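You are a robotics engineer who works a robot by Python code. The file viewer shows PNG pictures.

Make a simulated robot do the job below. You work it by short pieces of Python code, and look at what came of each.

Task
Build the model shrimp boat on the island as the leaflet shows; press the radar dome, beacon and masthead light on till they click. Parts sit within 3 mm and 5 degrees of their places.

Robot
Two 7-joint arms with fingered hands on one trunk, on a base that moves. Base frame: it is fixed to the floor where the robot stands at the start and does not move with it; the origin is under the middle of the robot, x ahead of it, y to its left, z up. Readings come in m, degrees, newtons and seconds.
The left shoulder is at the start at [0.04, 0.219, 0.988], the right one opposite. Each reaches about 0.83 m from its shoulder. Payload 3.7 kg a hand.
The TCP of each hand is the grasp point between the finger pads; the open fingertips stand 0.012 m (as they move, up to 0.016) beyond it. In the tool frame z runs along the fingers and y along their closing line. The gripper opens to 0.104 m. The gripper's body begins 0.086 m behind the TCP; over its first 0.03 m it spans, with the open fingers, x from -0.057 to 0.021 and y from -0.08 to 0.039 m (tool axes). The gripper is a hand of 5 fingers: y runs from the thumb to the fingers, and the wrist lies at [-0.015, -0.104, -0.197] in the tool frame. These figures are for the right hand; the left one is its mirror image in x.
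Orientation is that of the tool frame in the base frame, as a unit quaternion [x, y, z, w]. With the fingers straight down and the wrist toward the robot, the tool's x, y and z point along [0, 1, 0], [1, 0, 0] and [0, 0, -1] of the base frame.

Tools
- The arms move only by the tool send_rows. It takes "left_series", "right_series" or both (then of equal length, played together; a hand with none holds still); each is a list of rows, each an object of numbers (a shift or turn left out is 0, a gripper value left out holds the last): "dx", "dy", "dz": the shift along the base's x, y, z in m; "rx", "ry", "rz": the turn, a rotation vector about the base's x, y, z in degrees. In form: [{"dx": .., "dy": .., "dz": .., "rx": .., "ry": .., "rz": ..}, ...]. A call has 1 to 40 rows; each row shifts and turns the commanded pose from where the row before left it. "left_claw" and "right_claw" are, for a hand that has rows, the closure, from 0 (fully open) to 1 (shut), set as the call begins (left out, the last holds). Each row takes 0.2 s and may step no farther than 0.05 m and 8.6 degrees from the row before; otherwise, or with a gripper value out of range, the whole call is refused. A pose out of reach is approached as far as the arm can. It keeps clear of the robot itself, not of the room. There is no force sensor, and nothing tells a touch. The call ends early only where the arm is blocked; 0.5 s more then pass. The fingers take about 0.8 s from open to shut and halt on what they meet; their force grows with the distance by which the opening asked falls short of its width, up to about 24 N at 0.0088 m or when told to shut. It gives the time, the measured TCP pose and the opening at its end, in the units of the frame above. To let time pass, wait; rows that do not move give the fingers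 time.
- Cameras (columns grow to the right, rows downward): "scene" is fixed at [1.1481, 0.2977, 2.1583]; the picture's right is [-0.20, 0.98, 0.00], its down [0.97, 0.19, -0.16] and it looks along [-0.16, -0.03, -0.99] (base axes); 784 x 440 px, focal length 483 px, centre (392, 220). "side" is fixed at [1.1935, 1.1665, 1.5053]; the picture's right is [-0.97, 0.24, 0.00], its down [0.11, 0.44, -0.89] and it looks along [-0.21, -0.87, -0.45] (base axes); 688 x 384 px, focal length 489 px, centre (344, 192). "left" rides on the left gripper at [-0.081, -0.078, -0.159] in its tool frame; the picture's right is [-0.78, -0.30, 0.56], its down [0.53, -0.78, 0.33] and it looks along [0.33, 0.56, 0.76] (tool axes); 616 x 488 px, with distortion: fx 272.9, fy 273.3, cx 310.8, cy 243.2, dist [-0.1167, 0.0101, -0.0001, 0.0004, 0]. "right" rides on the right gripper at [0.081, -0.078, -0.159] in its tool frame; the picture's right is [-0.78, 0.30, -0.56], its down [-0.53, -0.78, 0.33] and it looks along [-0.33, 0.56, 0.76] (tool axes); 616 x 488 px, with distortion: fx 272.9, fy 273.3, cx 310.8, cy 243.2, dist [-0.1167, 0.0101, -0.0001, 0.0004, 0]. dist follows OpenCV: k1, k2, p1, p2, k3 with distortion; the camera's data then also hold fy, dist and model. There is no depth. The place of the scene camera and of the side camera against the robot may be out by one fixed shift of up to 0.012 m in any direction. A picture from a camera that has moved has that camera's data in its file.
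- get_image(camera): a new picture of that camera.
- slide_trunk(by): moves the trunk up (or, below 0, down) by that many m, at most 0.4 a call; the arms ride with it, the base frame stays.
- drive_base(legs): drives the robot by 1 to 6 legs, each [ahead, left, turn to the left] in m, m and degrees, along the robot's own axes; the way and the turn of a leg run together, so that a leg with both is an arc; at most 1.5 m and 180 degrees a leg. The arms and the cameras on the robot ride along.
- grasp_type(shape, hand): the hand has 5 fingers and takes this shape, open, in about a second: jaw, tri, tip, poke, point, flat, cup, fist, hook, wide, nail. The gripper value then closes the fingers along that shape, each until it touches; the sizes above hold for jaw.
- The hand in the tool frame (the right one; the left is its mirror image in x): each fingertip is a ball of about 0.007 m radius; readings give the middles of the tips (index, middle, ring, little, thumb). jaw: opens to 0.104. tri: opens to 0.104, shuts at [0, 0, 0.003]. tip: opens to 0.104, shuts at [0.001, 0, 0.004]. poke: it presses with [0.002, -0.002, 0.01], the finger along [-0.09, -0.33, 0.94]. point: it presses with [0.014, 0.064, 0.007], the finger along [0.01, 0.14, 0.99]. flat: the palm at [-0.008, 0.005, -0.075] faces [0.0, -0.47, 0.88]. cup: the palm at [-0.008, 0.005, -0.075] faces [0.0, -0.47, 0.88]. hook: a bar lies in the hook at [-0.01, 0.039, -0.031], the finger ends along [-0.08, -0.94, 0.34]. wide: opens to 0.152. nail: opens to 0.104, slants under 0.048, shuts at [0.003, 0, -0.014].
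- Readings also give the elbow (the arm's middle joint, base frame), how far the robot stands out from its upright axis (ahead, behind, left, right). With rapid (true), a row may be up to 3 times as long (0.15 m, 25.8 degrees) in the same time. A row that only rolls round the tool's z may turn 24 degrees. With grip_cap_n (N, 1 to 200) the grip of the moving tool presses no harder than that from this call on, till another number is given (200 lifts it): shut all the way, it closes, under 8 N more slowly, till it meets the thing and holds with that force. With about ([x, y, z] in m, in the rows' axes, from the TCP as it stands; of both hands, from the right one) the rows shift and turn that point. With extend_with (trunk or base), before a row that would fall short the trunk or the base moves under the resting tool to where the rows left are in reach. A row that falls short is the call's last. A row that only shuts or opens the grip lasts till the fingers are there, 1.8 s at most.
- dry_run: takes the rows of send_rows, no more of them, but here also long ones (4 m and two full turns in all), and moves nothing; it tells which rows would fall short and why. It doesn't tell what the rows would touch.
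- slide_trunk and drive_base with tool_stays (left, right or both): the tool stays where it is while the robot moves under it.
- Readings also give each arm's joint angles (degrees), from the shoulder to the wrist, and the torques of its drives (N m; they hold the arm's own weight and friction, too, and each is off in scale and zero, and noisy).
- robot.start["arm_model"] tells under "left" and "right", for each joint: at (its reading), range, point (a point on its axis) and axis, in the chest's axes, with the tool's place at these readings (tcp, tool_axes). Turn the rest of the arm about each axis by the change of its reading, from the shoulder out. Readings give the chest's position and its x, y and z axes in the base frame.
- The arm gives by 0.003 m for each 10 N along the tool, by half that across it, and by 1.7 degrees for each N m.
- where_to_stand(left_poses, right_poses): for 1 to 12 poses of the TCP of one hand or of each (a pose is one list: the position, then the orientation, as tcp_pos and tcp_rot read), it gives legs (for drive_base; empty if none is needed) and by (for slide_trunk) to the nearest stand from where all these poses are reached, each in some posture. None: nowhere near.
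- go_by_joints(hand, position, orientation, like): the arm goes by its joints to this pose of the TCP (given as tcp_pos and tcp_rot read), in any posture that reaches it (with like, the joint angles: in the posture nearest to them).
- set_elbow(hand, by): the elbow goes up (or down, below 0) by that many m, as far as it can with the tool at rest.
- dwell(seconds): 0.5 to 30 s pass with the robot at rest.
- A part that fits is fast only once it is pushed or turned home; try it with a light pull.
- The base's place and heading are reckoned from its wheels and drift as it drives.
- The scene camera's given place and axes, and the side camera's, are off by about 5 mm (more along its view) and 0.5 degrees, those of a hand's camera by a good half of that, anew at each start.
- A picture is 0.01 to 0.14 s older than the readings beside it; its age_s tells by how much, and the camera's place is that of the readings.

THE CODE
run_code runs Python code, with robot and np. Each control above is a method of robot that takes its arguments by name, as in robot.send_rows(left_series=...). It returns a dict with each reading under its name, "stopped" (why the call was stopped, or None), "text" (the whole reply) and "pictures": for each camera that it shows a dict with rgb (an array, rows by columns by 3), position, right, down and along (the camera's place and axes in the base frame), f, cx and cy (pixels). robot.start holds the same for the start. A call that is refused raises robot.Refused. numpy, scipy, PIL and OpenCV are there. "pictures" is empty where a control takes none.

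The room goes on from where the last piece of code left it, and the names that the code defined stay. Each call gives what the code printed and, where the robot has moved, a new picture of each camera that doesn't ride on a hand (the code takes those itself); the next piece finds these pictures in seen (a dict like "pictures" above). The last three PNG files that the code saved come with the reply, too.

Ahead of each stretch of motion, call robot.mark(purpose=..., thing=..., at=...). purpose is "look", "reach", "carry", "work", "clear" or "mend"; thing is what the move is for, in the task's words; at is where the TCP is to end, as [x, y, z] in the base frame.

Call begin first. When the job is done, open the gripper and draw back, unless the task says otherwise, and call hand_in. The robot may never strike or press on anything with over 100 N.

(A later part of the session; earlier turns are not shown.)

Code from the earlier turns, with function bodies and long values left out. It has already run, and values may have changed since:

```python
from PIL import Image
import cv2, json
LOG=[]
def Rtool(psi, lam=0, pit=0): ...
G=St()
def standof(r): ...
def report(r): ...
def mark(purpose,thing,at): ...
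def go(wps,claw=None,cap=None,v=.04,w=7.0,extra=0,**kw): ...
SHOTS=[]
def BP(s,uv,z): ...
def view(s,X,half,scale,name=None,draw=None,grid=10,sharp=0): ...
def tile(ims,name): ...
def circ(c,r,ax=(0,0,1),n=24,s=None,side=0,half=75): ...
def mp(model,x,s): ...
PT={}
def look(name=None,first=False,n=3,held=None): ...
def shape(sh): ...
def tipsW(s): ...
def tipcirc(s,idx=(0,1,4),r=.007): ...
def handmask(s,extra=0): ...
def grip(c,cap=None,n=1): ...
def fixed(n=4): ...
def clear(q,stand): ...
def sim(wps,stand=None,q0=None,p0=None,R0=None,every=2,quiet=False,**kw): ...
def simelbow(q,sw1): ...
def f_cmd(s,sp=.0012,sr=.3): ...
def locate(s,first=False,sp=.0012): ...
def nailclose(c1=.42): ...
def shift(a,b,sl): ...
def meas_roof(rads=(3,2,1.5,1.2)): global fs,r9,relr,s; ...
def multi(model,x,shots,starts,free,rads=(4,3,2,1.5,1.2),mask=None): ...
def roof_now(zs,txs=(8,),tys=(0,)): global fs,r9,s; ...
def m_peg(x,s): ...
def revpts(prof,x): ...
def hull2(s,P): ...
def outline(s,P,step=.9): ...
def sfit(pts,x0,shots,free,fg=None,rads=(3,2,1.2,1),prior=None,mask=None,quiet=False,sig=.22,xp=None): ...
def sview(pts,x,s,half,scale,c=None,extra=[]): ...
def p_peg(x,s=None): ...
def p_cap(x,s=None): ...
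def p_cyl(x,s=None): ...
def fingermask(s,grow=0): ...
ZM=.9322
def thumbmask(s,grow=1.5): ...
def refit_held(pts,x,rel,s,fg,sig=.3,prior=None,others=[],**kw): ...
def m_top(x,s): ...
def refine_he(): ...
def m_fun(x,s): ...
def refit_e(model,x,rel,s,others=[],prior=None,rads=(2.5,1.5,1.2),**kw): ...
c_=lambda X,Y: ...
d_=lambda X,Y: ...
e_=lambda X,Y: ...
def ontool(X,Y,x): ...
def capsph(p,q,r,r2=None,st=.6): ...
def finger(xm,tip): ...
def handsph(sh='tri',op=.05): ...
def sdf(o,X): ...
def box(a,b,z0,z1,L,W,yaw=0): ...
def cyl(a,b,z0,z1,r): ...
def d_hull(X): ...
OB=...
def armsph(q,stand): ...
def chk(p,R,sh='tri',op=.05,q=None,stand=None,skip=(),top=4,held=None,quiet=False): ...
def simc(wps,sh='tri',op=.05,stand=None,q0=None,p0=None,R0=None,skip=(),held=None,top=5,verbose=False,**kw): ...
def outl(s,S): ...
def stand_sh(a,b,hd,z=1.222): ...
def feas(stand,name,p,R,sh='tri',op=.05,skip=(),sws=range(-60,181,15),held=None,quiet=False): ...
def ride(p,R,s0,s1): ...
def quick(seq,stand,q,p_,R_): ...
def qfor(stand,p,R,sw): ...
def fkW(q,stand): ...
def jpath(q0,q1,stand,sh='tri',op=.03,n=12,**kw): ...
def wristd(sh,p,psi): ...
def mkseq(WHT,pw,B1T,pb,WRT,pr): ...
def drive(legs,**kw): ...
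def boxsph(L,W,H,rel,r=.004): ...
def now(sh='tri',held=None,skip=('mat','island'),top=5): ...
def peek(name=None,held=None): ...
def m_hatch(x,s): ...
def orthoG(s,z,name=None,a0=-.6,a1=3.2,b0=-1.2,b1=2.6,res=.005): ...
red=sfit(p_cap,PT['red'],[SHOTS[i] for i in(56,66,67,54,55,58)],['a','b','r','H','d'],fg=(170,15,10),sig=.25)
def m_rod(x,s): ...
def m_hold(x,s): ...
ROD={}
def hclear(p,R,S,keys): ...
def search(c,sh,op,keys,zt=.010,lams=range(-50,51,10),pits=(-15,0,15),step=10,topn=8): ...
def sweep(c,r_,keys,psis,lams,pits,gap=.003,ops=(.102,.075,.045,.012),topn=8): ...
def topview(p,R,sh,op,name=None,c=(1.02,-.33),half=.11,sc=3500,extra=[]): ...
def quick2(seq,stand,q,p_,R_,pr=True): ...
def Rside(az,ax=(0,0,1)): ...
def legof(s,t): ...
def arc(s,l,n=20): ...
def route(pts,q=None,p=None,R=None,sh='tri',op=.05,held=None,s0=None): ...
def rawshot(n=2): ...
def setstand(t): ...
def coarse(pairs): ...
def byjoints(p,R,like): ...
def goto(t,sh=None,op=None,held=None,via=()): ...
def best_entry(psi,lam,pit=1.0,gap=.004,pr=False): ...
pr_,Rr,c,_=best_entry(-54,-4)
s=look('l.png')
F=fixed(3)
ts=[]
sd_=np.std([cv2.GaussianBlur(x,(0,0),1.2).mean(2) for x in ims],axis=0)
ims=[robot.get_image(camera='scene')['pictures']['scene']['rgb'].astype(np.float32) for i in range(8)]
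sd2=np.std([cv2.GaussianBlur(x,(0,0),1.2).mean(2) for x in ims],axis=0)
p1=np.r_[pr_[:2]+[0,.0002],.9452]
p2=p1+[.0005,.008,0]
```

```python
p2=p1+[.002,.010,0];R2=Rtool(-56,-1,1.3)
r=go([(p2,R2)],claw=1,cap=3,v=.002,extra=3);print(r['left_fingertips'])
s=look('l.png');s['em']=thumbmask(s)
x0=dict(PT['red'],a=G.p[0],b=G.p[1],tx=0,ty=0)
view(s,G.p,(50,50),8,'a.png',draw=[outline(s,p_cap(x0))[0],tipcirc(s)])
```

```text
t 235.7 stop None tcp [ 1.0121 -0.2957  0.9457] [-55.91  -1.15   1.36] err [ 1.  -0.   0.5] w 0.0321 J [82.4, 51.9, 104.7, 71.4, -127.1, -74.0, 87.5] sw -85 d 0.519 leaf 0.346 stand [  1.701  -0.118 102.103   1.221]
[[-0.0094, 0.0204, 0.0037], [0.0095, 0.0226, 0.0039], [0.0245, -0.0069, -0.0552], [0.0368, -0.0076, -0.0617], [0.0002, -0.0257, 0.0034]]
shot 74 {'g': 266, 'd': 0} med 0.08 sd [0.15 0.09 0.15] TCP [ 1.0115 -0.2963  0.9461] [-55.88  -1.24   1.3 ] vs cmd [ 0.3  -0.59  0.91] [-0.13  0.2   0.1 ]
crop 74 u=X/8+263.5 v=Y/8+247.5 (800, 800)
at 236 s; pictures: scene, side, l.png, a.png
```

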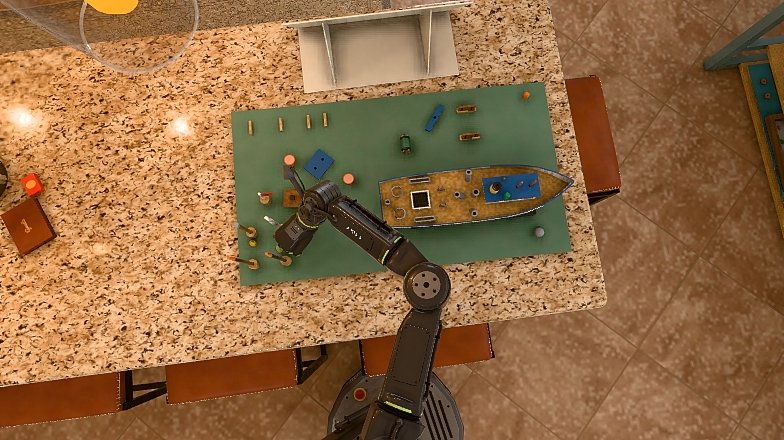

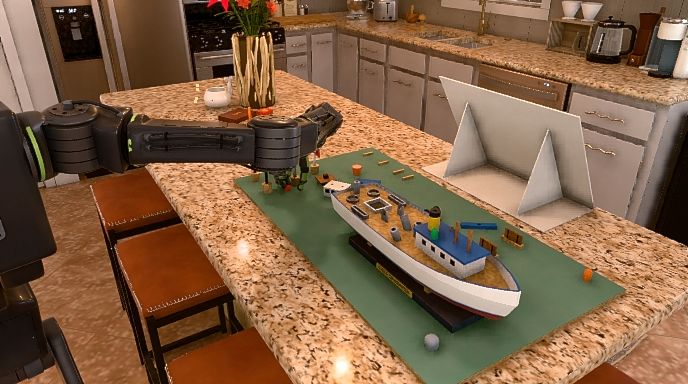

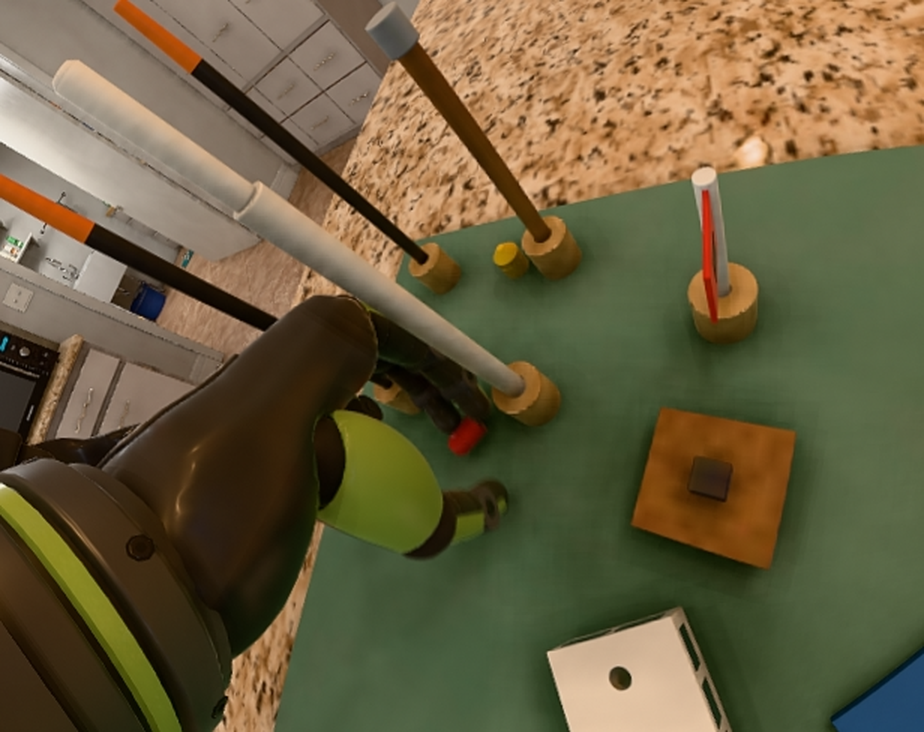

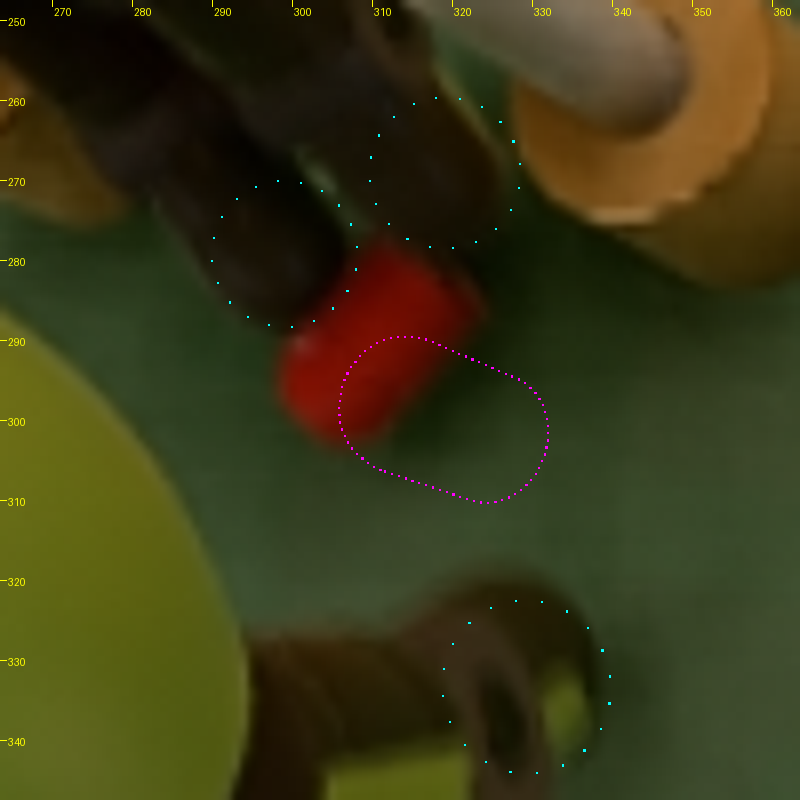

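```python
r_=robot.get_image(camera='left');print({k:v for k,v in r_.items() if k not in('pictures',)})
s=rawshot(3);s['C'],s['Rc']=SHOTS[-1]['C'],SHOTS[-1]['Rc'];F=fixed(4)
a=view(s,G.p,(50,50),8);a=Image.fromarray((255*(np.array(a)/255.)**.6).astype(np.uint8))
tile([a,view(F[1],G.p,(30,30),12)],'a.png')
```

```text
{'stopped': None, 'text': 'taken', 'taken': ''}
crop raw u=X/8+263.5 v=Y/8+247.5 (800, 800)
crop side* u=X/12+260.5 v=Y/12+154.5 (720, 720)
at 237 s; pictures: a.png
```

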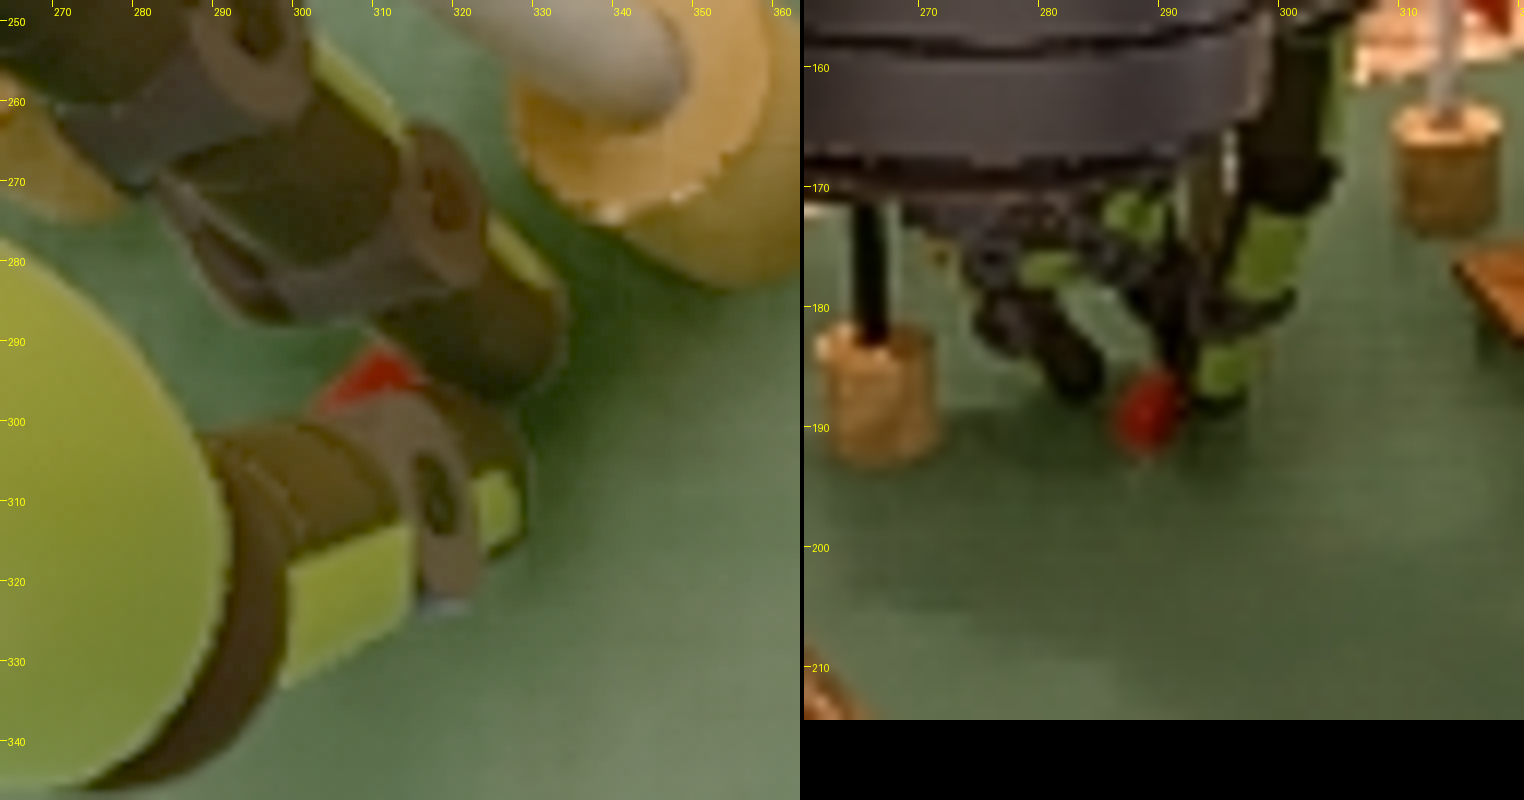

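```python
r=robot.dwell(seconds=.5);LOG.append(r);G.last=r;report(r);print(r['left_fingertips'])
s=look('l.png');F=fixed(4)
def gam(a,g=.6): return Image.fromarray((255*(np.array(a)/255.)**g).astype(np.uint8))
tile([gam(view(s,G.p,(50,50),8,draw=[tipcirc(s)])),gam(view(F[1],G.p,(30,30),12,draw=[np.vstack([circ(c,.007,F[1]['C']-c,20)[0] for c in tipsW(s)[[0,1,4]]])]))],'a.png')
print(np.round(tipsW(s),4))
s74=SHOTS[74];print(BP(s74,np.array([[303.,297],[318,282]]),ZM+.006))
```

```text
t 237.5 stop None tcp [ 1.012  -0.2956  0.9457] [-55.86  -1.21   1.2 ] err [ 0.5  0.7 -0.4] w 0.0001 J [82.5, 51.9, 104.7, 71.4, -127.1, -74.0, 87.5] sw -85 d 0.519 leaf 0.346 stand [  1.701  -0.118 102.103   1.221]
[[-0.0088, 0.0042, 0.0053], [0.0079, 0.0139, 0.0029], [0.0245, -0.0069, -0.0552], [0.0364, -0.0075, -0.0619], [-0.0002, -0.0053, 0.0032]]
shot 75 {'g': 402, 'd': 0} med 0.07 sd [0.1  0.07 0.07] TCP [ 1.0114 -0.296   0.9459] [-55.89  -1.23   1.27] vs cmd [-0.08  0.29 -0.2 ] [ 0.03  0.01 -0.01]
crop 75 u=X/8+263.5 v=Y/8+247.5 (800, 800)
crop side* u=X/12+260.5 v=Y/12+154.5 (720, 720)
[[ 1.0064 -0.3045  0.9409]
 [ 1.0257 -0.3031  0.9431]
 [ 1.0281 -0.2749  1.0004]
 [ 1.0376 -0.2675  1.0068]
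 [ 1.0082 -0.2918  0.9426]]
[[ 1.028  -0.2972  0.9382]
 [ 1.0171 -0.3098  0.9382]]
at 238 s; pictures: scene, side, l.png, a.png
```

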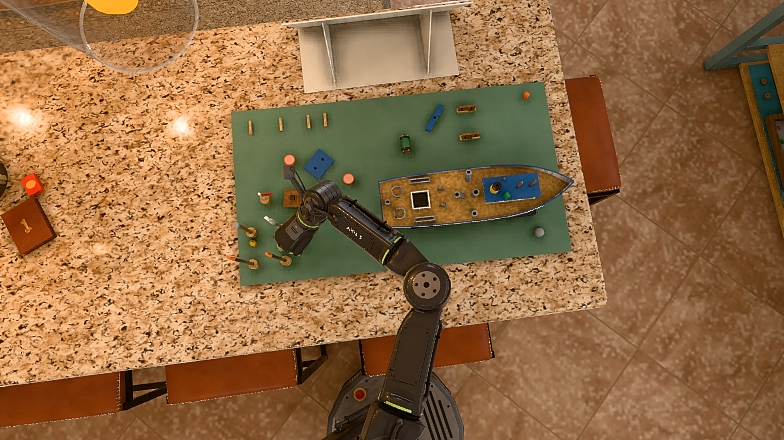

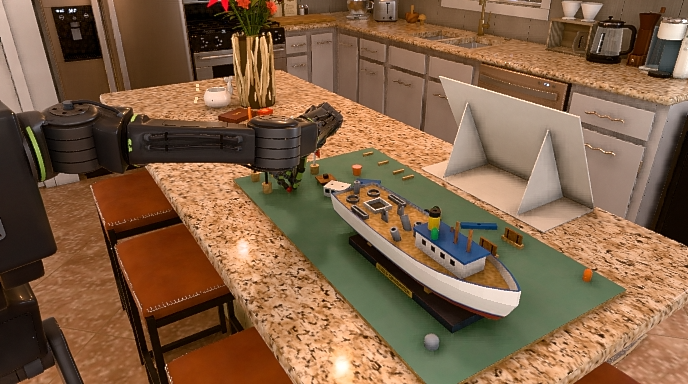

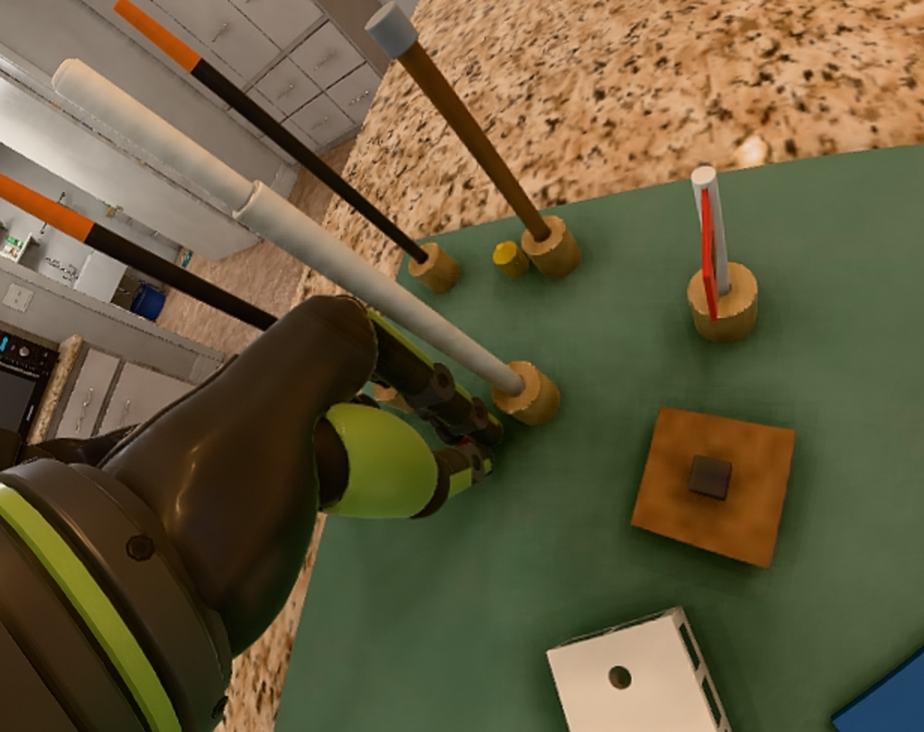

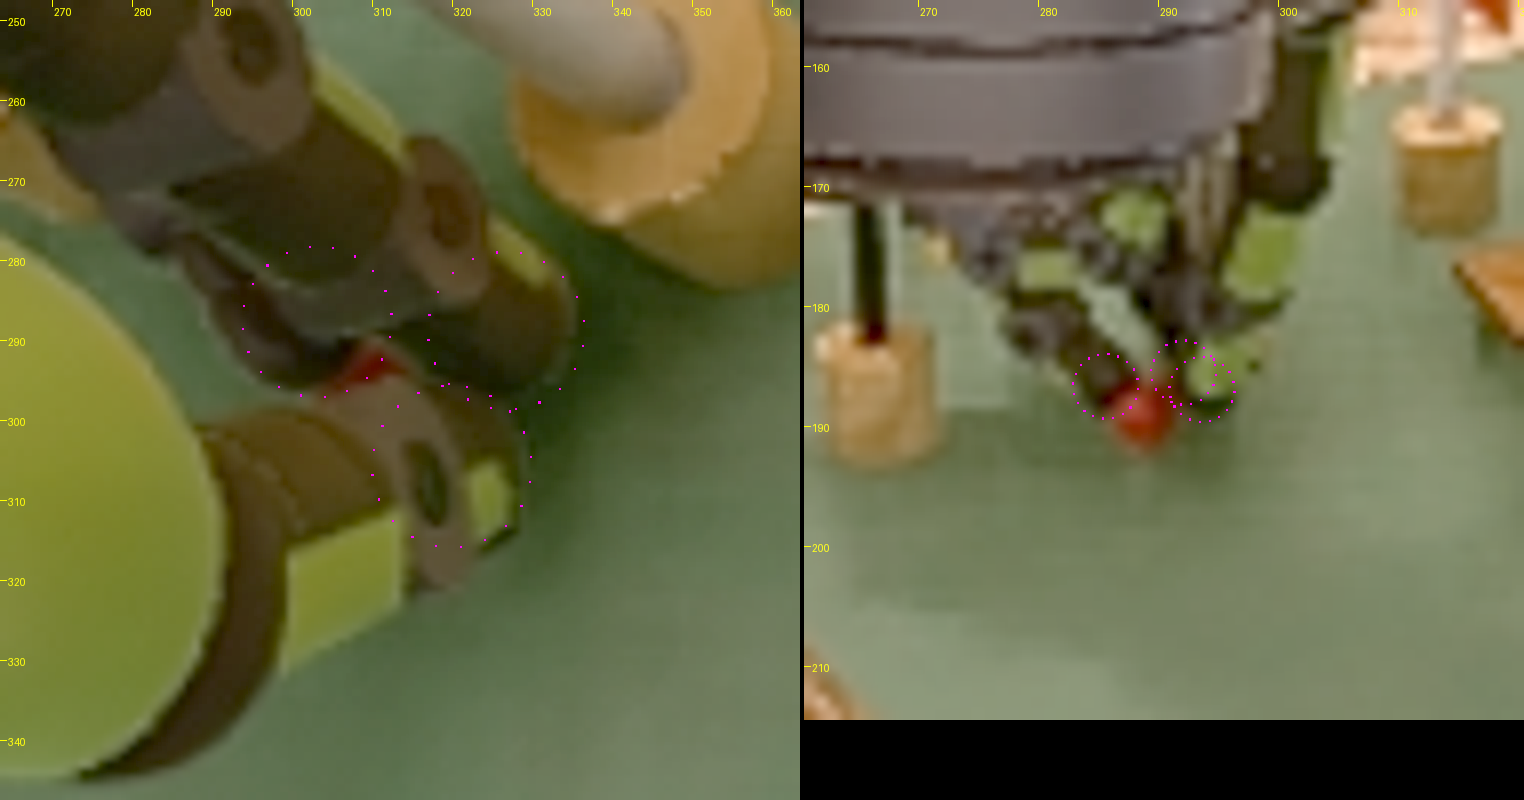

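```python
OB['red']=('cap',np.array([1.017,-.301,ZM+.006]),np.array([1.023,-.293,ZM+.006]),.006)
p1=np.array([1.04,-.235,1.0]);R1=Rtool(-45,-22,1)
wps=[(G.p+[0,.001,.012],None),(G.p+[.006,.018,.035],None),(p1,R1)]
q,_,_=simc(wps,op=.03,skip=('mat','island','red'),verbose=True);chk(p1,R1,'tip',.104,q,standof(G.last),skip=('mat','island'))
for psi in(-30,-40,-50):
    for lam in(-25,-35,-40):
        R=Rtool(psi,lam,1);p=np.array([1.02,-.297,ZM+.0075])-R@[0,0,.004];print(psi,lam,end=' ');chk(p,R,'tip',.022,skip=('island','red'),top=4)
```

```text
0 [ 1.012 -0.293  0.963] [  84.   51.  102.   71. -127.  -76.   87.] -86
1 [ 1.019 -0.273  0.984] [  86.   47.   98.   76. -127.  -77.   88.] -87
2 [ 1.026 -0.259  0.992] [  85.   41.   96.   81. -126.  -76.   92.] -89
3 [ 1.032 -0.246  0.997] [  84.   36.   96.   86. -125.  -75.   97.] -92
4 [ 1.037 -0.238  1.   ] [  82.   32.   95.   89. -123.  -74.  102.] -94
5 [ 1.04  -0.235  1.   ] [  81.   31.   95.   91. -123.  -73.  105.] -95
rows 6 margin [84. 54. 45. 53. 37. 38. 67.] dmax 0.521 end q [  81.   31.   95.   91. -123.  -73.  105.] sw -95 | out2/middle@1 8.3 h_mast/index@0 9.6 mast/palm@0 11.4 h_out2/middle@0 13.4 wh/thumb@0 47.9
out2/index 37.6 h_out2/index 47.9 wh/thumb 57.0 red/index 71.2
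-30 -25 mat/thumb 0.6 h_out2/index 3.6 out2/index 5.2 h_mast/thumb 19.8
-30 -35 mat/thumb 0.6 h_out2/index 4.1 out2/index 9.8 h_mast/thumb 19.9
-30 -40 mat/thumb 0.5 h_out2/index 4.6 out2/index 12.0 h_mast/thumb 20.0
-40 -25 out2/index -0.3 mat/thumb 0.6 h_out2/index 1.9 h_mast/thumb 22.9
-40 -35 mat/thumb 0.6 h_out2/index 0.8 out2/index 2.2 h_mast/thumb 23.0
-40 -40 h_out2/index 0.5 mat/thumb 0.5 out2/index 4.0 h_mast/thumb 23.0
-50 -25 out2/index -1.3 mat/thumb 0.6 h_out2/index 2.7 h_mast/index 25.7
-50 -35 out2/index -3.1 h_out2/index 0.1 mat/thumb 0.6 h_mast/index 25.8
-50 -40 out2/index -3.0 h_out2/index -1.1 mat/thumb 0.5 h_mast/index 25.8
at 238 s; pictures: none, as the robot has not moved
```

```python
d=np.array([np.cos(np.radians(72)),np.sin(np.radians(72)),0])
wps=[(G.p+d*.042+[0,0,-.0008],None)]
simc(wps,op=.005,skip=('mat','island','red'),v=.007)
mark('mend','red light',wps[0][0])
r=go(wps,v=.007);print(r['left_fingertips'])
s=look('l.png');F=fixed(4)
tile([gam(view(s,G.p,(60,60),7,draw=[tipcirc(s)])),gam(view(F[1],G.p,(30,30),12))],'a.png')
```

```text
rows 8 margin [87. 68. 42. 68. 37. 40. 82.] dmax 0.523 end q [  83.   45.  104.   75. -127.  -75.   90.] sw -85 | h_mast/index@0 7.8 mast/palm@0 11.7 out2/middle@0 13.1 h_out2/middle@0 15.4 wh/thumb@5 46.1
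t 239.6 stop None tcp [ 1.0235 -0.256   0.9454] [-55.76  -1.3    1.41] err [-0.9 -0.   0.3] w 0.0001 J [83.8, 45.0, 104.1, 76.9, -126.8, -74.3, 89.1] sw -85 d 0.503 leaf 0.359 stand [  1.701  -0.118 102.097   1.224]
[[-0.01, 0.0021, 0.0042], [0.0079, 0.0139, 0.0029], [0.0252, -0.0059, -0.061], [0.0363, -0.007, -0.0664], [0.0007, -0.0048, 0.0031]]
shot 76 {'g': 234, 'd': 0} med 0.06 sd [0.15 0.11 0.11] TCP [ 1.0242 -0.2566  0.9461] [-55.88  -1.31   1.34] vs cmd [-0.17 -0.58  0.96] [-0.1   0.02  0.01]
crop 76 u=X/7+253.5 v=Y/7+237.5 (840, 840)
crop side* u=X/12+263.5 v=Y/12+161.5 (720, 720)
at 240 s; pictures: scene, side, l.png, a.png
```

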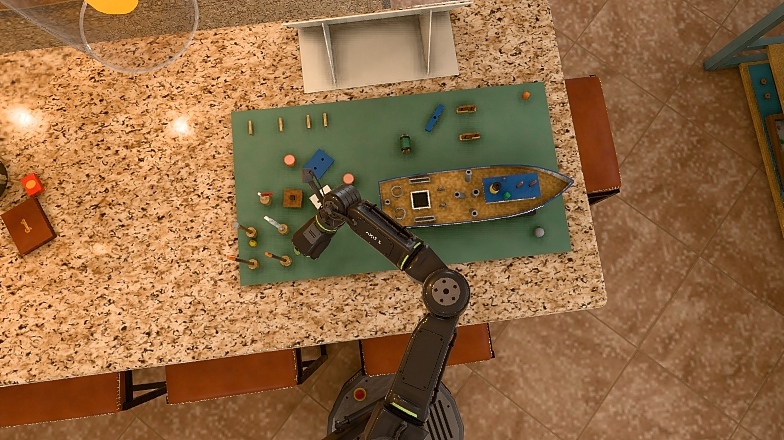

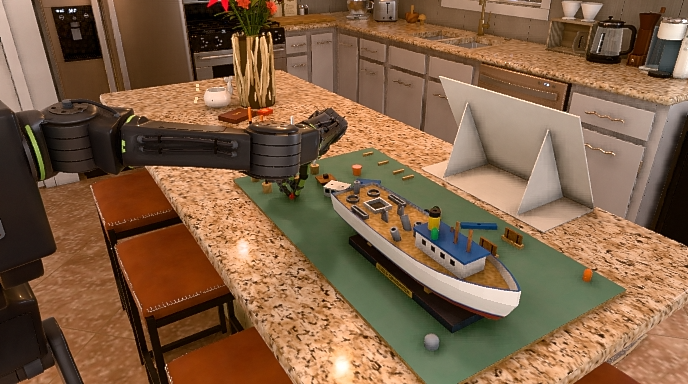

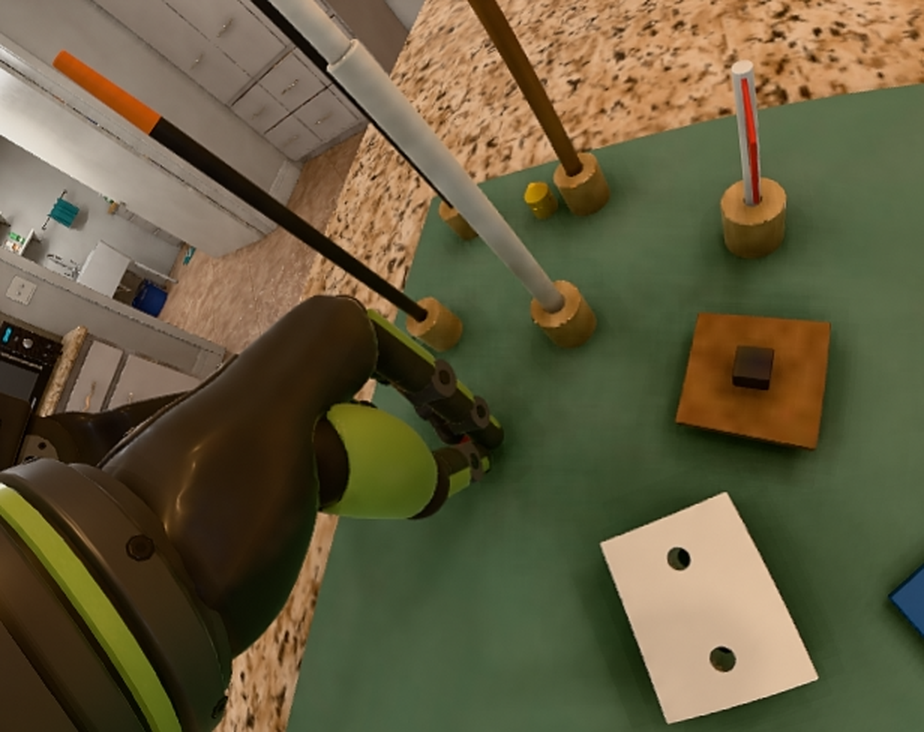

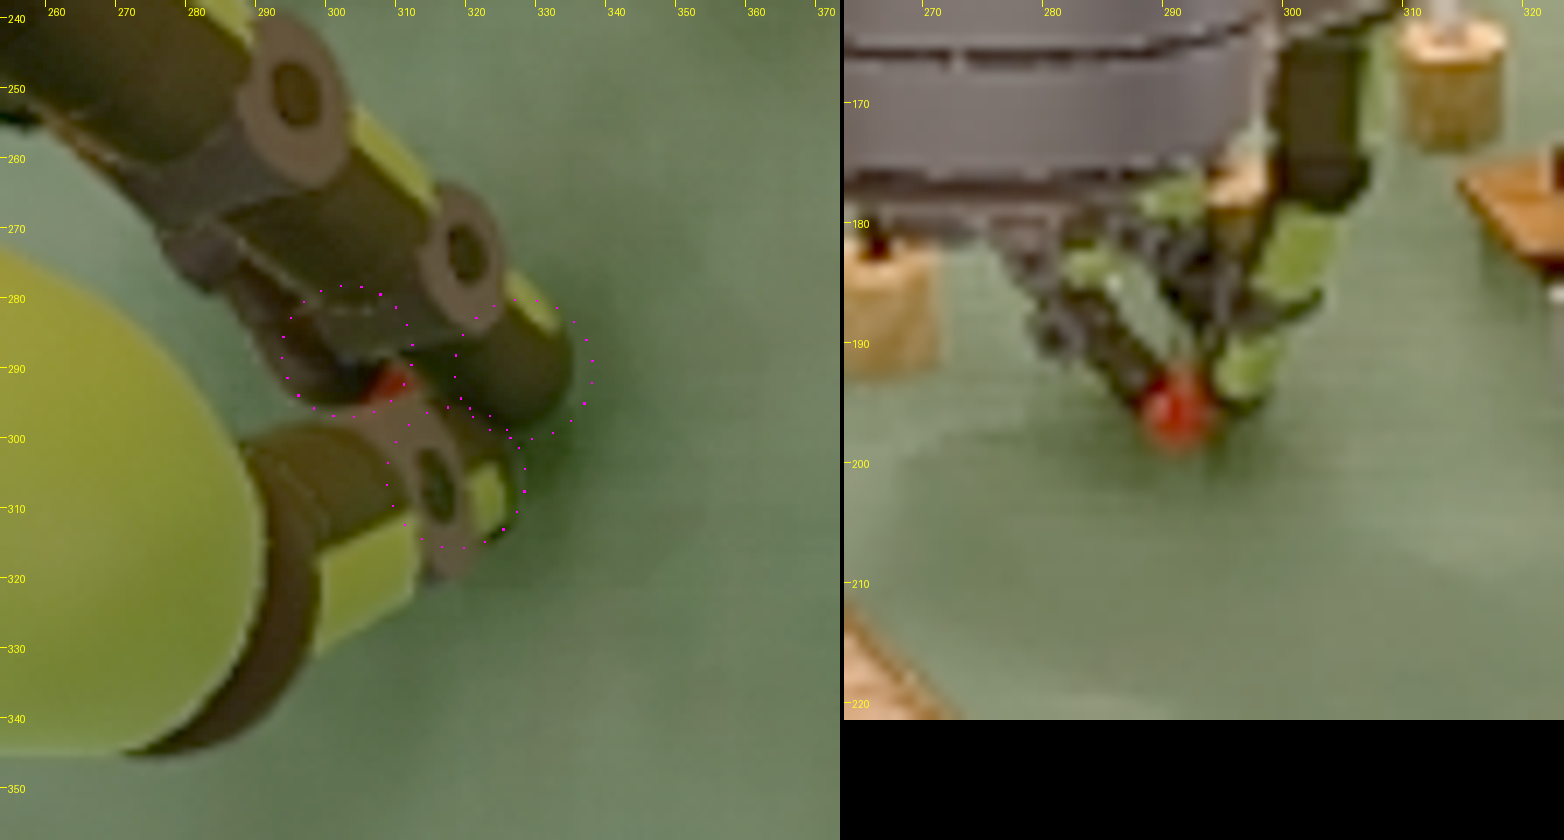

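```python
r=grip(.72,200,n=1)
p1=np.array([1.05,-.235,.985]);R1=Rtool(-45,-30,1)
wps=[(G.p+[0,.001,.016],None),(p1,R1)]
q,_,_=simc(wps,op=.03,skip=('mat','island','red'));chk(p1,R1,'tip',.104,q,standof(G.last),skip=('mat','island','red'))
r=go(wps)
r=shape('tip')
s=look('l.png');F=fixed(4)
c=np.array([1.032,-.257,ZM+.006])
tile([gam(view(s,c,(40,40),10),.8),gam(view(F[1],c,(25,25),12),.8),gam(view(F[0],c,(20,20),12),.8)],'a.png')
```

```text
t 240.9 stop None tcp [ 1.0224 -0.2538  0.9456] [-55.78  -1.1    1.25] err [-1.8  2.8 -0.5] w 0.0298 J [83.8, 45.0, 104.3, 76.9, -126.8, -74.3, 89.1] sw -85 d 0.503 leaf 0.360 stand [  1.701  -0.118 102.081   1.224]
tips [[-0.0089, 0.0223, 0.0038], [0.0081, 0.022, 0.0034], [0.0251, -0.0065, -0.0559], [0.0365, -0.0077, -0.0615], [-0.0008, -0.023, 0.0028]]
rows 6 margin [85. 48. 45. 48. 37. 39. 61.] dmax 0.504 end q [  77.   25.   98.   96. -121.  -66.  111.] sw -97 | out2/index@0 24.4 h_out2/index@0 29.0 h_mast/index@0 40.2 wh/thumb@0 43.3 mast/palm@0 45.2
h_out2/index 40.4 out2/index 40.7 hull/wrist 55.3 wh/thumb 56.8
t 242.6 stop None tcp [ 1.0485 -0.2333  0.9845] [-44.75 -29.85   0.91] err [-1.5  1.7 -0.5] w 0.0298 J [77.2, 24.4, 98.3, 98.0, -120.2, -65.7, 109.9] sw -97 d 0.431 leaf 0.433 stand [  1.701  -0.118 102.081   1.223]
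tip 0.1035 [[-0.0001, 0.0584, 0.0013], [0.0079, -0.0029, -0.0438], [0.0251, -0.0065, -0.0559], [0.0355, -0.0074, -0.0622], [-0.0005, -0.059, 0.0021]]
shot 77 {'g': 160, 'd': 0} med 0.13 sd [0.3  0.23 0.3 ] TCP [ 1.0486 -0.2349  0.9845] [-44.67 -29.65   0.92] vs cmd [-1.39  0.07 -0.47] [ 0.21 -0.29 -0.16]
crop 77 u=X/10+307.5 v=Y/10+264.5 (800, 800)
crop side* u=X/12+265.5 v=Y/12+169.5 (600, 600)
crop scene* u=X/12+290.5 v=Y/12+221.5 (480, 480)
at 243 s; pictures: scene, side, l.png, a.png
```

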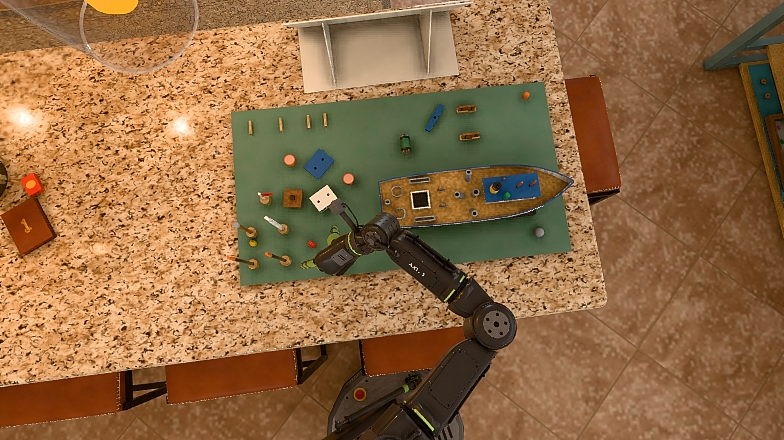

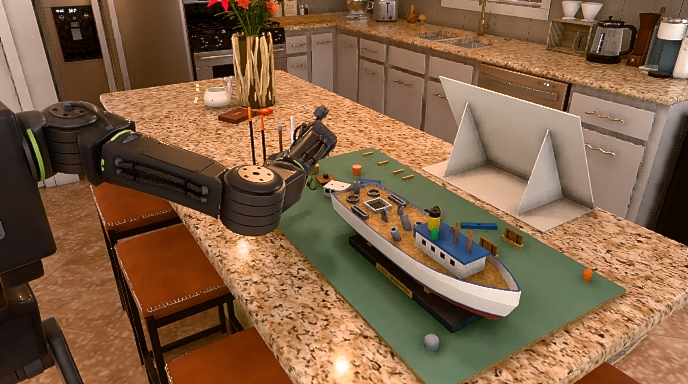

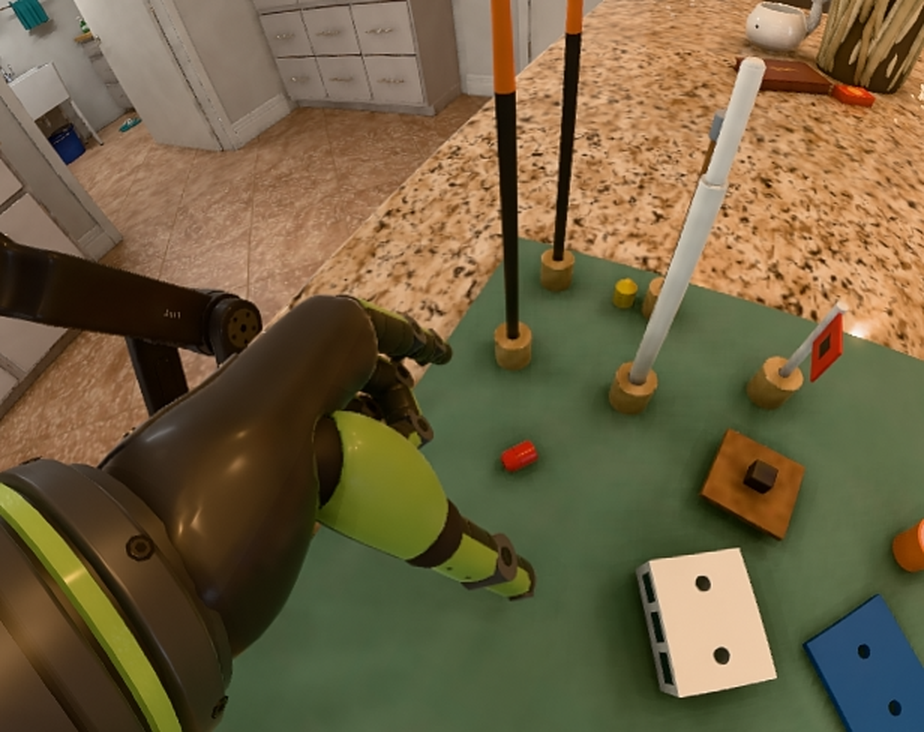

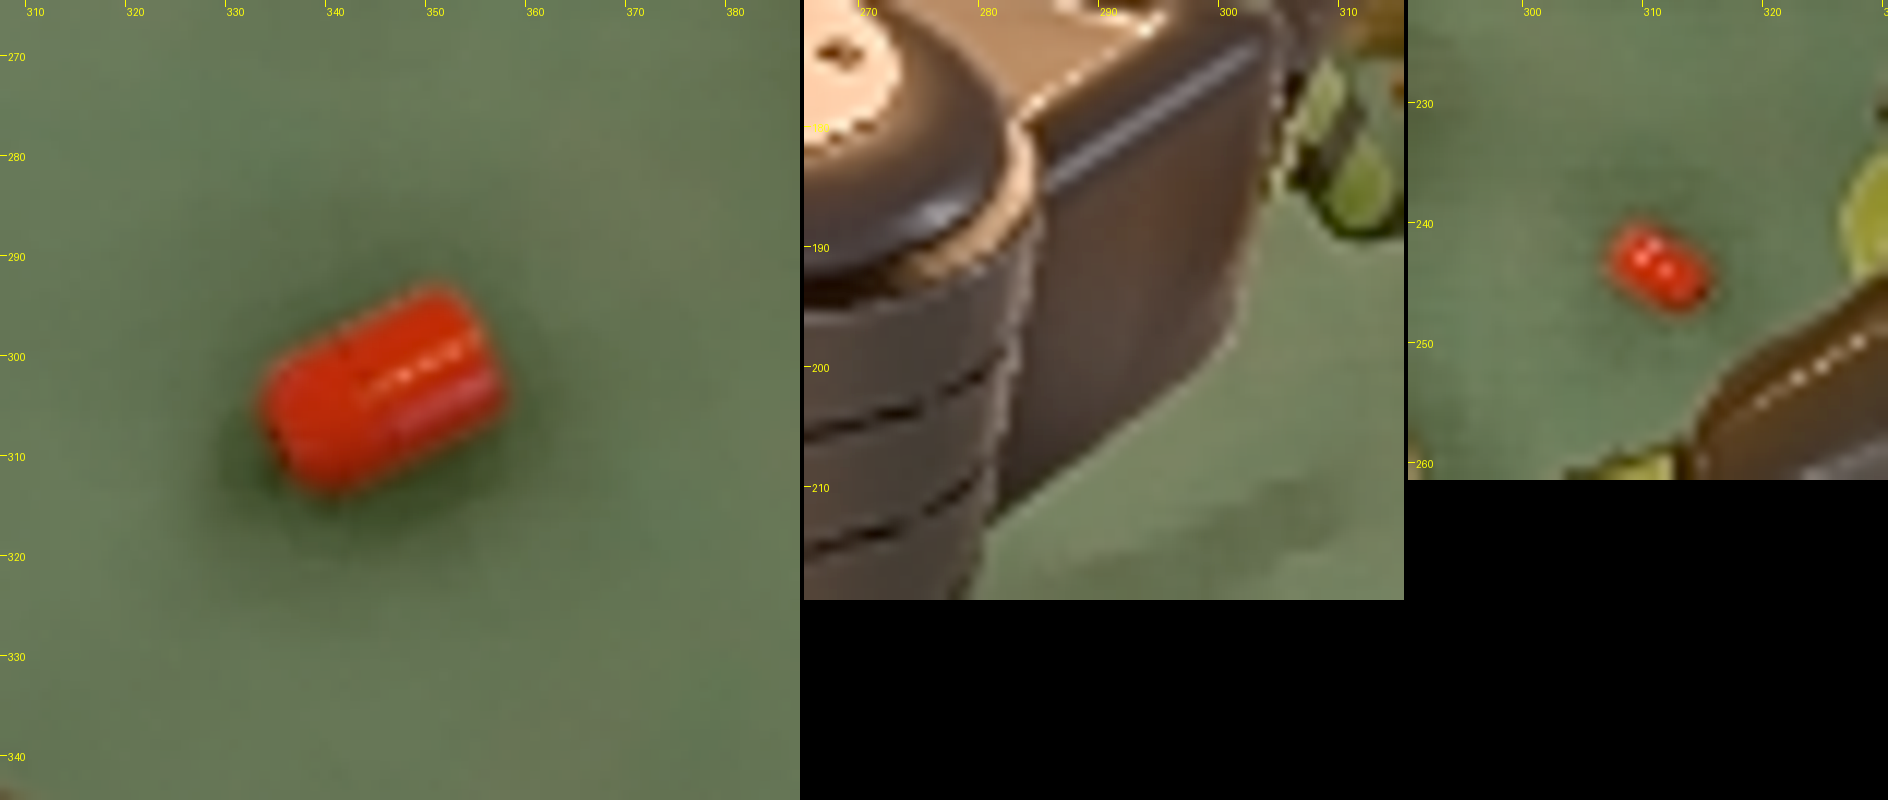

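```python
def p_light(x,s=None): return revpts(lambda x:[(x['r'],0),(x['r'],x['H']-x['c']),(x['rt'],x['H'])],x)
def lying(x):
    az=x['yaw'];ax=np.array([np.cos(az),np.sin(az),0]);k=np.cross([0,0,1],ax)*np.pi/2;c=np.array([x['a'],x['b'],ZM+x['r']])-ax*x['H']/2
    return dict(x,a=c[0],b=c[1],z=c[2],tx=k[0],ty=k[1],yaw=0)
def p_ly(x,s=None): return p_light(lying(x))
RL=sfit(p_light,dict(PT['red'],c=.004,rt=.004),[SHOTS[i] for i in(56,66,67,54,55,58)],['a','b','r','H','c','rt'],fg=(170,15,10),sig=.25)
c=BP(s,np.array([[345.5,303.5]]),ZM+.006)[0]
ly=sfit(p_ly,dict(RL,a=c[0],b=c[1],yaw=np.radians(45)),[s,F[0]],['a','b','yaw'],fg=(170,15,10),sig=.3,rads=(4,3,2,1.2,1))
tile([sview(p_ly,ly,s,30,10),sview(p_ly,ly,F[0],15,16)],'a.png')
az=np.degrees(ly['yaw']);ax=np.array([np.cos(ly['yaw']),np.sin(ly['yaw']),0]);cg=np.array([ly['a'],ly['b'],ZM+.0075])-ax*.0005
OB['red']=('cap',cg-ax*.004-[0,0,.0015],cg+ax*.004-[0,0,.0015],.006)
Rg=Rtool(az-90,-36,1);pg=cg-Rg@[0,0,.0038]
q,p_,R_=simc([(pg+Rg@[0,0,-.02],Rg),(pg,None)],sh='tip',op=.024,skip=('island',),top=6)
R2=Rtool(195,50,1);p2=np.array([1.055,-.235,ZM+.0098])-R2@[0,0,.0038]
wps2=[(pg+[.002,.002,.025],None),([1.06,-.235,.985],Rtool(-105,5,1)),(p2+[0,0,.02],R2),(p2,None)]
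q,p_,R_=simc(wps2,sh='tip',op=.012,skip=('island','red'),top=6,q0=q,p0=p_,R0=R_,verbose=True)
```

```text
sfit n [88, 101, 101, 46, 48, 60] med 0.20 a=1034.6(0.1) b=-341.0(0.0) r=6.0(0.1) H=19.1(0.5) c=2.7(0.5) rt=3.7(0.5)
sfit n [76, 27] med 0.20 a=1035.5(0.1) b=-257.2(0.1) yaw=50.53°(1.08)
crop 77 u=X/10+311.5 v=Y/10+274.5 (600, 600)
crop scene* u=X/16+296.5 v=Y/16+228.5 (480, 480)
rows 2 margin [98. 48. 43. 51. 44. 48. 47.] dmax 0.466 end q [  68.   27.  104.   88. -119.  -67.  125.] sw -101 | mat/thumb@1 0.4 red/thumb@1 5.6 hull/wrist@1 17.9 h_out2/index@1 32.7 fs/wrist@1 33.3 out2/index@1 41.1
0 [ 1.038 -0.254  0.965] [  71.   27.  101.   90. -120.  -68.  122.] -101
1 [ 1.041 -0.252  0.971] [  72.   26.  101.   93. -120.  -65.  115.] -99
2 [ 1.043 -0.249  0.974] [  75.   25.  101.   96. -120.  -62.  107.] -98
3 [ 1.046 -0.247  0.977] [  77.   25.  101.   98. -120.  -59.   99.] -95
4 [ 1.049 -0.245  0.979] [  79.   25.  101.  101. -120.  -56.   90.] -93
5 [ 1.051 -0.243  0.981] [  82.   25.  101.  103. -119.  -53.   82.] -91
6 [ 1.054 -0.241  0.982] [  85.   25.  101.  104. -119.  -50.   74.] -88
7 [ 1.056 -0.239  0.983] [  88.   25.  101.  106. -119.  -47.   65.] -85
8 [ 1.057 -0.238  0.984] [  91.   26.  101.  106. -119.  -44.   57.] -82
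9 [ 1.059 -0.237  0.985] [  94.   27.  101.  107. -119.  -42.   49.] -78
10 [ 1.06  -0.236  0.985] [  98.   28.  101.  107. -119.  -40.   41.] -75
11 [ 1.06  -0.235  0.985] [ 101.   30.  101.  107. -120.  -38.   33.] -72
12 [ 1.06  -0.235  0.985] [ 101.   29.  102.  107. -121.  -36.   29.] -72
13 [ 1.06  -0.234  0.985] [ 100.   28.  103.  107. -123.  -35.   26.] -72
14 [ 1.059 -0.234  0.984] [  99.   27.  104.  106. -125.  -32.   22.] -73
15 [ 1.058 -0.233  0.984] [  98.   26.  105.  107. -127.  -30.   19.] -73
16 [ 1.058 -0.233  0.982] [  97.   25.  106.  107. -128.  -27.   15.] -73
17 [ 1.057 -0.233  0.981] [  96.   24.  107.  107. -130.  -24.   12.] -72
18 [ 1.056 -0.233  0.979] [  96.   23.  109.  108. -132.  -21.    8.] -72
19 [ 1.055 -0.232  0.976] [  96.   23.  110.  108. -133.  -18.    5.] -71
20 [ 1.055 -0.232  0.973] [  95.   22.  112.  109. -135.  -14.    1.] -71
21 [ 1.054 -0.232  0.969] [  95.   22.  114.  110. -137.  -10.   -2.] -70
22 [ 1.054 -0.232  0.964] [  94.   21.  116.  110. -139.   -6.   -5.] -69
23 [ 1.054 -0.232  0.944] [  91.   21.  119.  109. -138.   -5.   -3.] -70
rows 24 margin [69. 44. 28. 34. 25. 47. 50.] dmax 0.458 end q [  91.   21.  119.  109. -138.   -5.   -3.] sw -70 | hull/cam@20 0.3 mat/thumb@23 2.7 fs/cam@17 28.6 out2/index@7 36.8 h_out2/index@0 37.4 wh/index@23 44.2
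at 243 s; pictures: a.png
```

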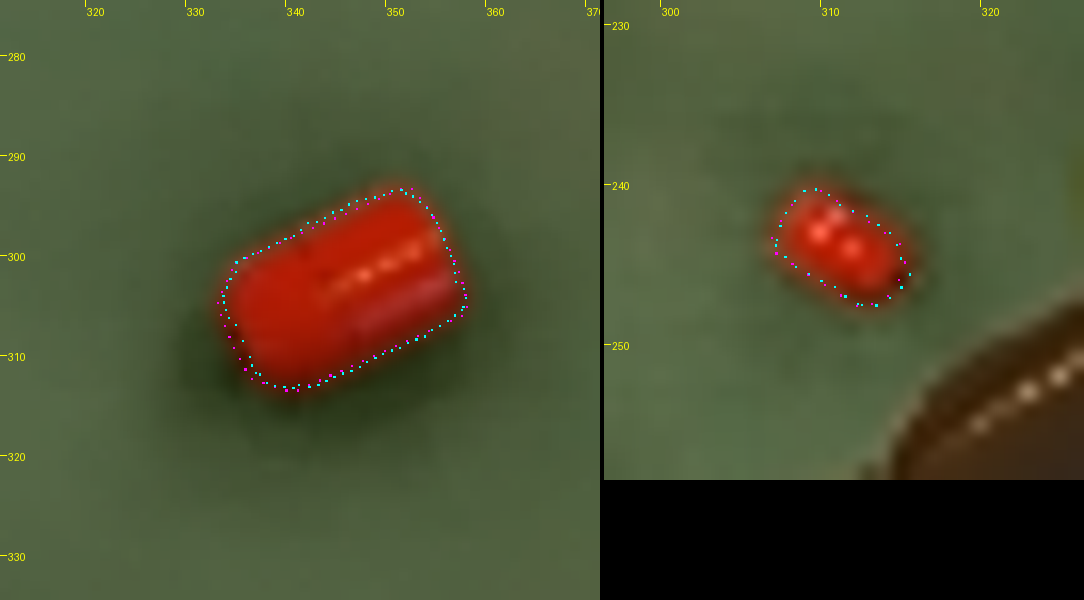

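```python
Rg=Rtool(az-90,-35,1);pg=cg+[0,0,.0002]-Rg@[0,0,.0038]
mark('mend','red light',pg)
r=go([(pg+Rg@[0,0,-.016],Rg)],claw=.76,extra=1);print(r['left_fingertips'])
s=look();s['em']=thumbmask(s)
ly=sfit(p_ly,ly,[s,SHOTS[77]],['a','b','yaw'],fg=(170,15,10),sig=.3)
ax=np.array([np.cos(ly['yaw']),np.sin(ly['yaw']),0]);cg=np.array([ly['a'],ly['b'],ZM+.0075])-ax*.0003
Rg=Rtool(np.degrees(ly['yaw'])-90,-35,1);pg=cg-Rg@[0,0,.0038]
r=go([(pg,Rg)],v=.008)
s=look();print(np.round(tipsW(s)[[0,4]],4),cg)
gam(view(s,cg,(45,45),9,draw=[tipcirc(s,(0,4)),outline(s,p_ly(ly))[0]]),.7).save('a.png')
```

```text
t 244.7 stop None tcp [ 1.0433 -0.2475  0.955 ] [-38.84 -35.41   0.94] err [ 1.1  1.1 -1.1] w 0.0353 J [71.3, 25.8, 102.4, 92.7, -120.2, -66.3, 122.1] sw -99 d 0.450 leaf 0.426 stand [  1.701  -0.118 102.079   1.22 ]
[[-0.0007, 0.0227, 0.0038], [0.0088, -0.0041, -0.0464], [0.0251, -0.0065, -0.0559], [0.0355, -0.0074, -0.0622], [0.0006, -0.0277, 0.0031]]
shot 78 {'g': 154, 'd': 0} med 0.09 sd [0.28 0.12 0.17] TCP [ 1.0429 -0.2495  0.956 ] [-38.9  -35.35   0.87] vs cmd [ 0.74 -0.88 -0.08] [-0.3   0.18 -0.  ]
sfit n [85, 72] med 0.28 a=1035.6(0.1) b=-257.1(0.1) yaw=52.11°(0.83)
t 245.8 stop None tcp [ 1.0371 -0.2533  0.9414] [-37.22 -34.99   0.86] err [ 0.4  2.3 -1.4] w 0.027 J [69.6, 28.1, 103.8, 88.8, -119.9, -67.8, 124.6] sw -100 d 0.464 leaf 0.415 stand [  1.701  -0.119 102.067   1.22 ]
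shot 79 {'g': 108, 'd': 0} med 0.09 sd [0.32 0.13 0.18] TCP [ 1.0362 -0.255   0.943 ] [-37.3  -34.98   0.78] vs cmd [-0.49  0.55  0.17] [0.04 0.02 0.02]
[[ 1.05   -0.268   0.9401]
 [ 1.0187 -0.2441  0.9399]] [ 1.0354 -0.2574  0.9397]
crop 79 u=X/9+271.5 v=Y/9+252.5 (810, 810)
at 246 s; pictures: scene, side, a.png
```

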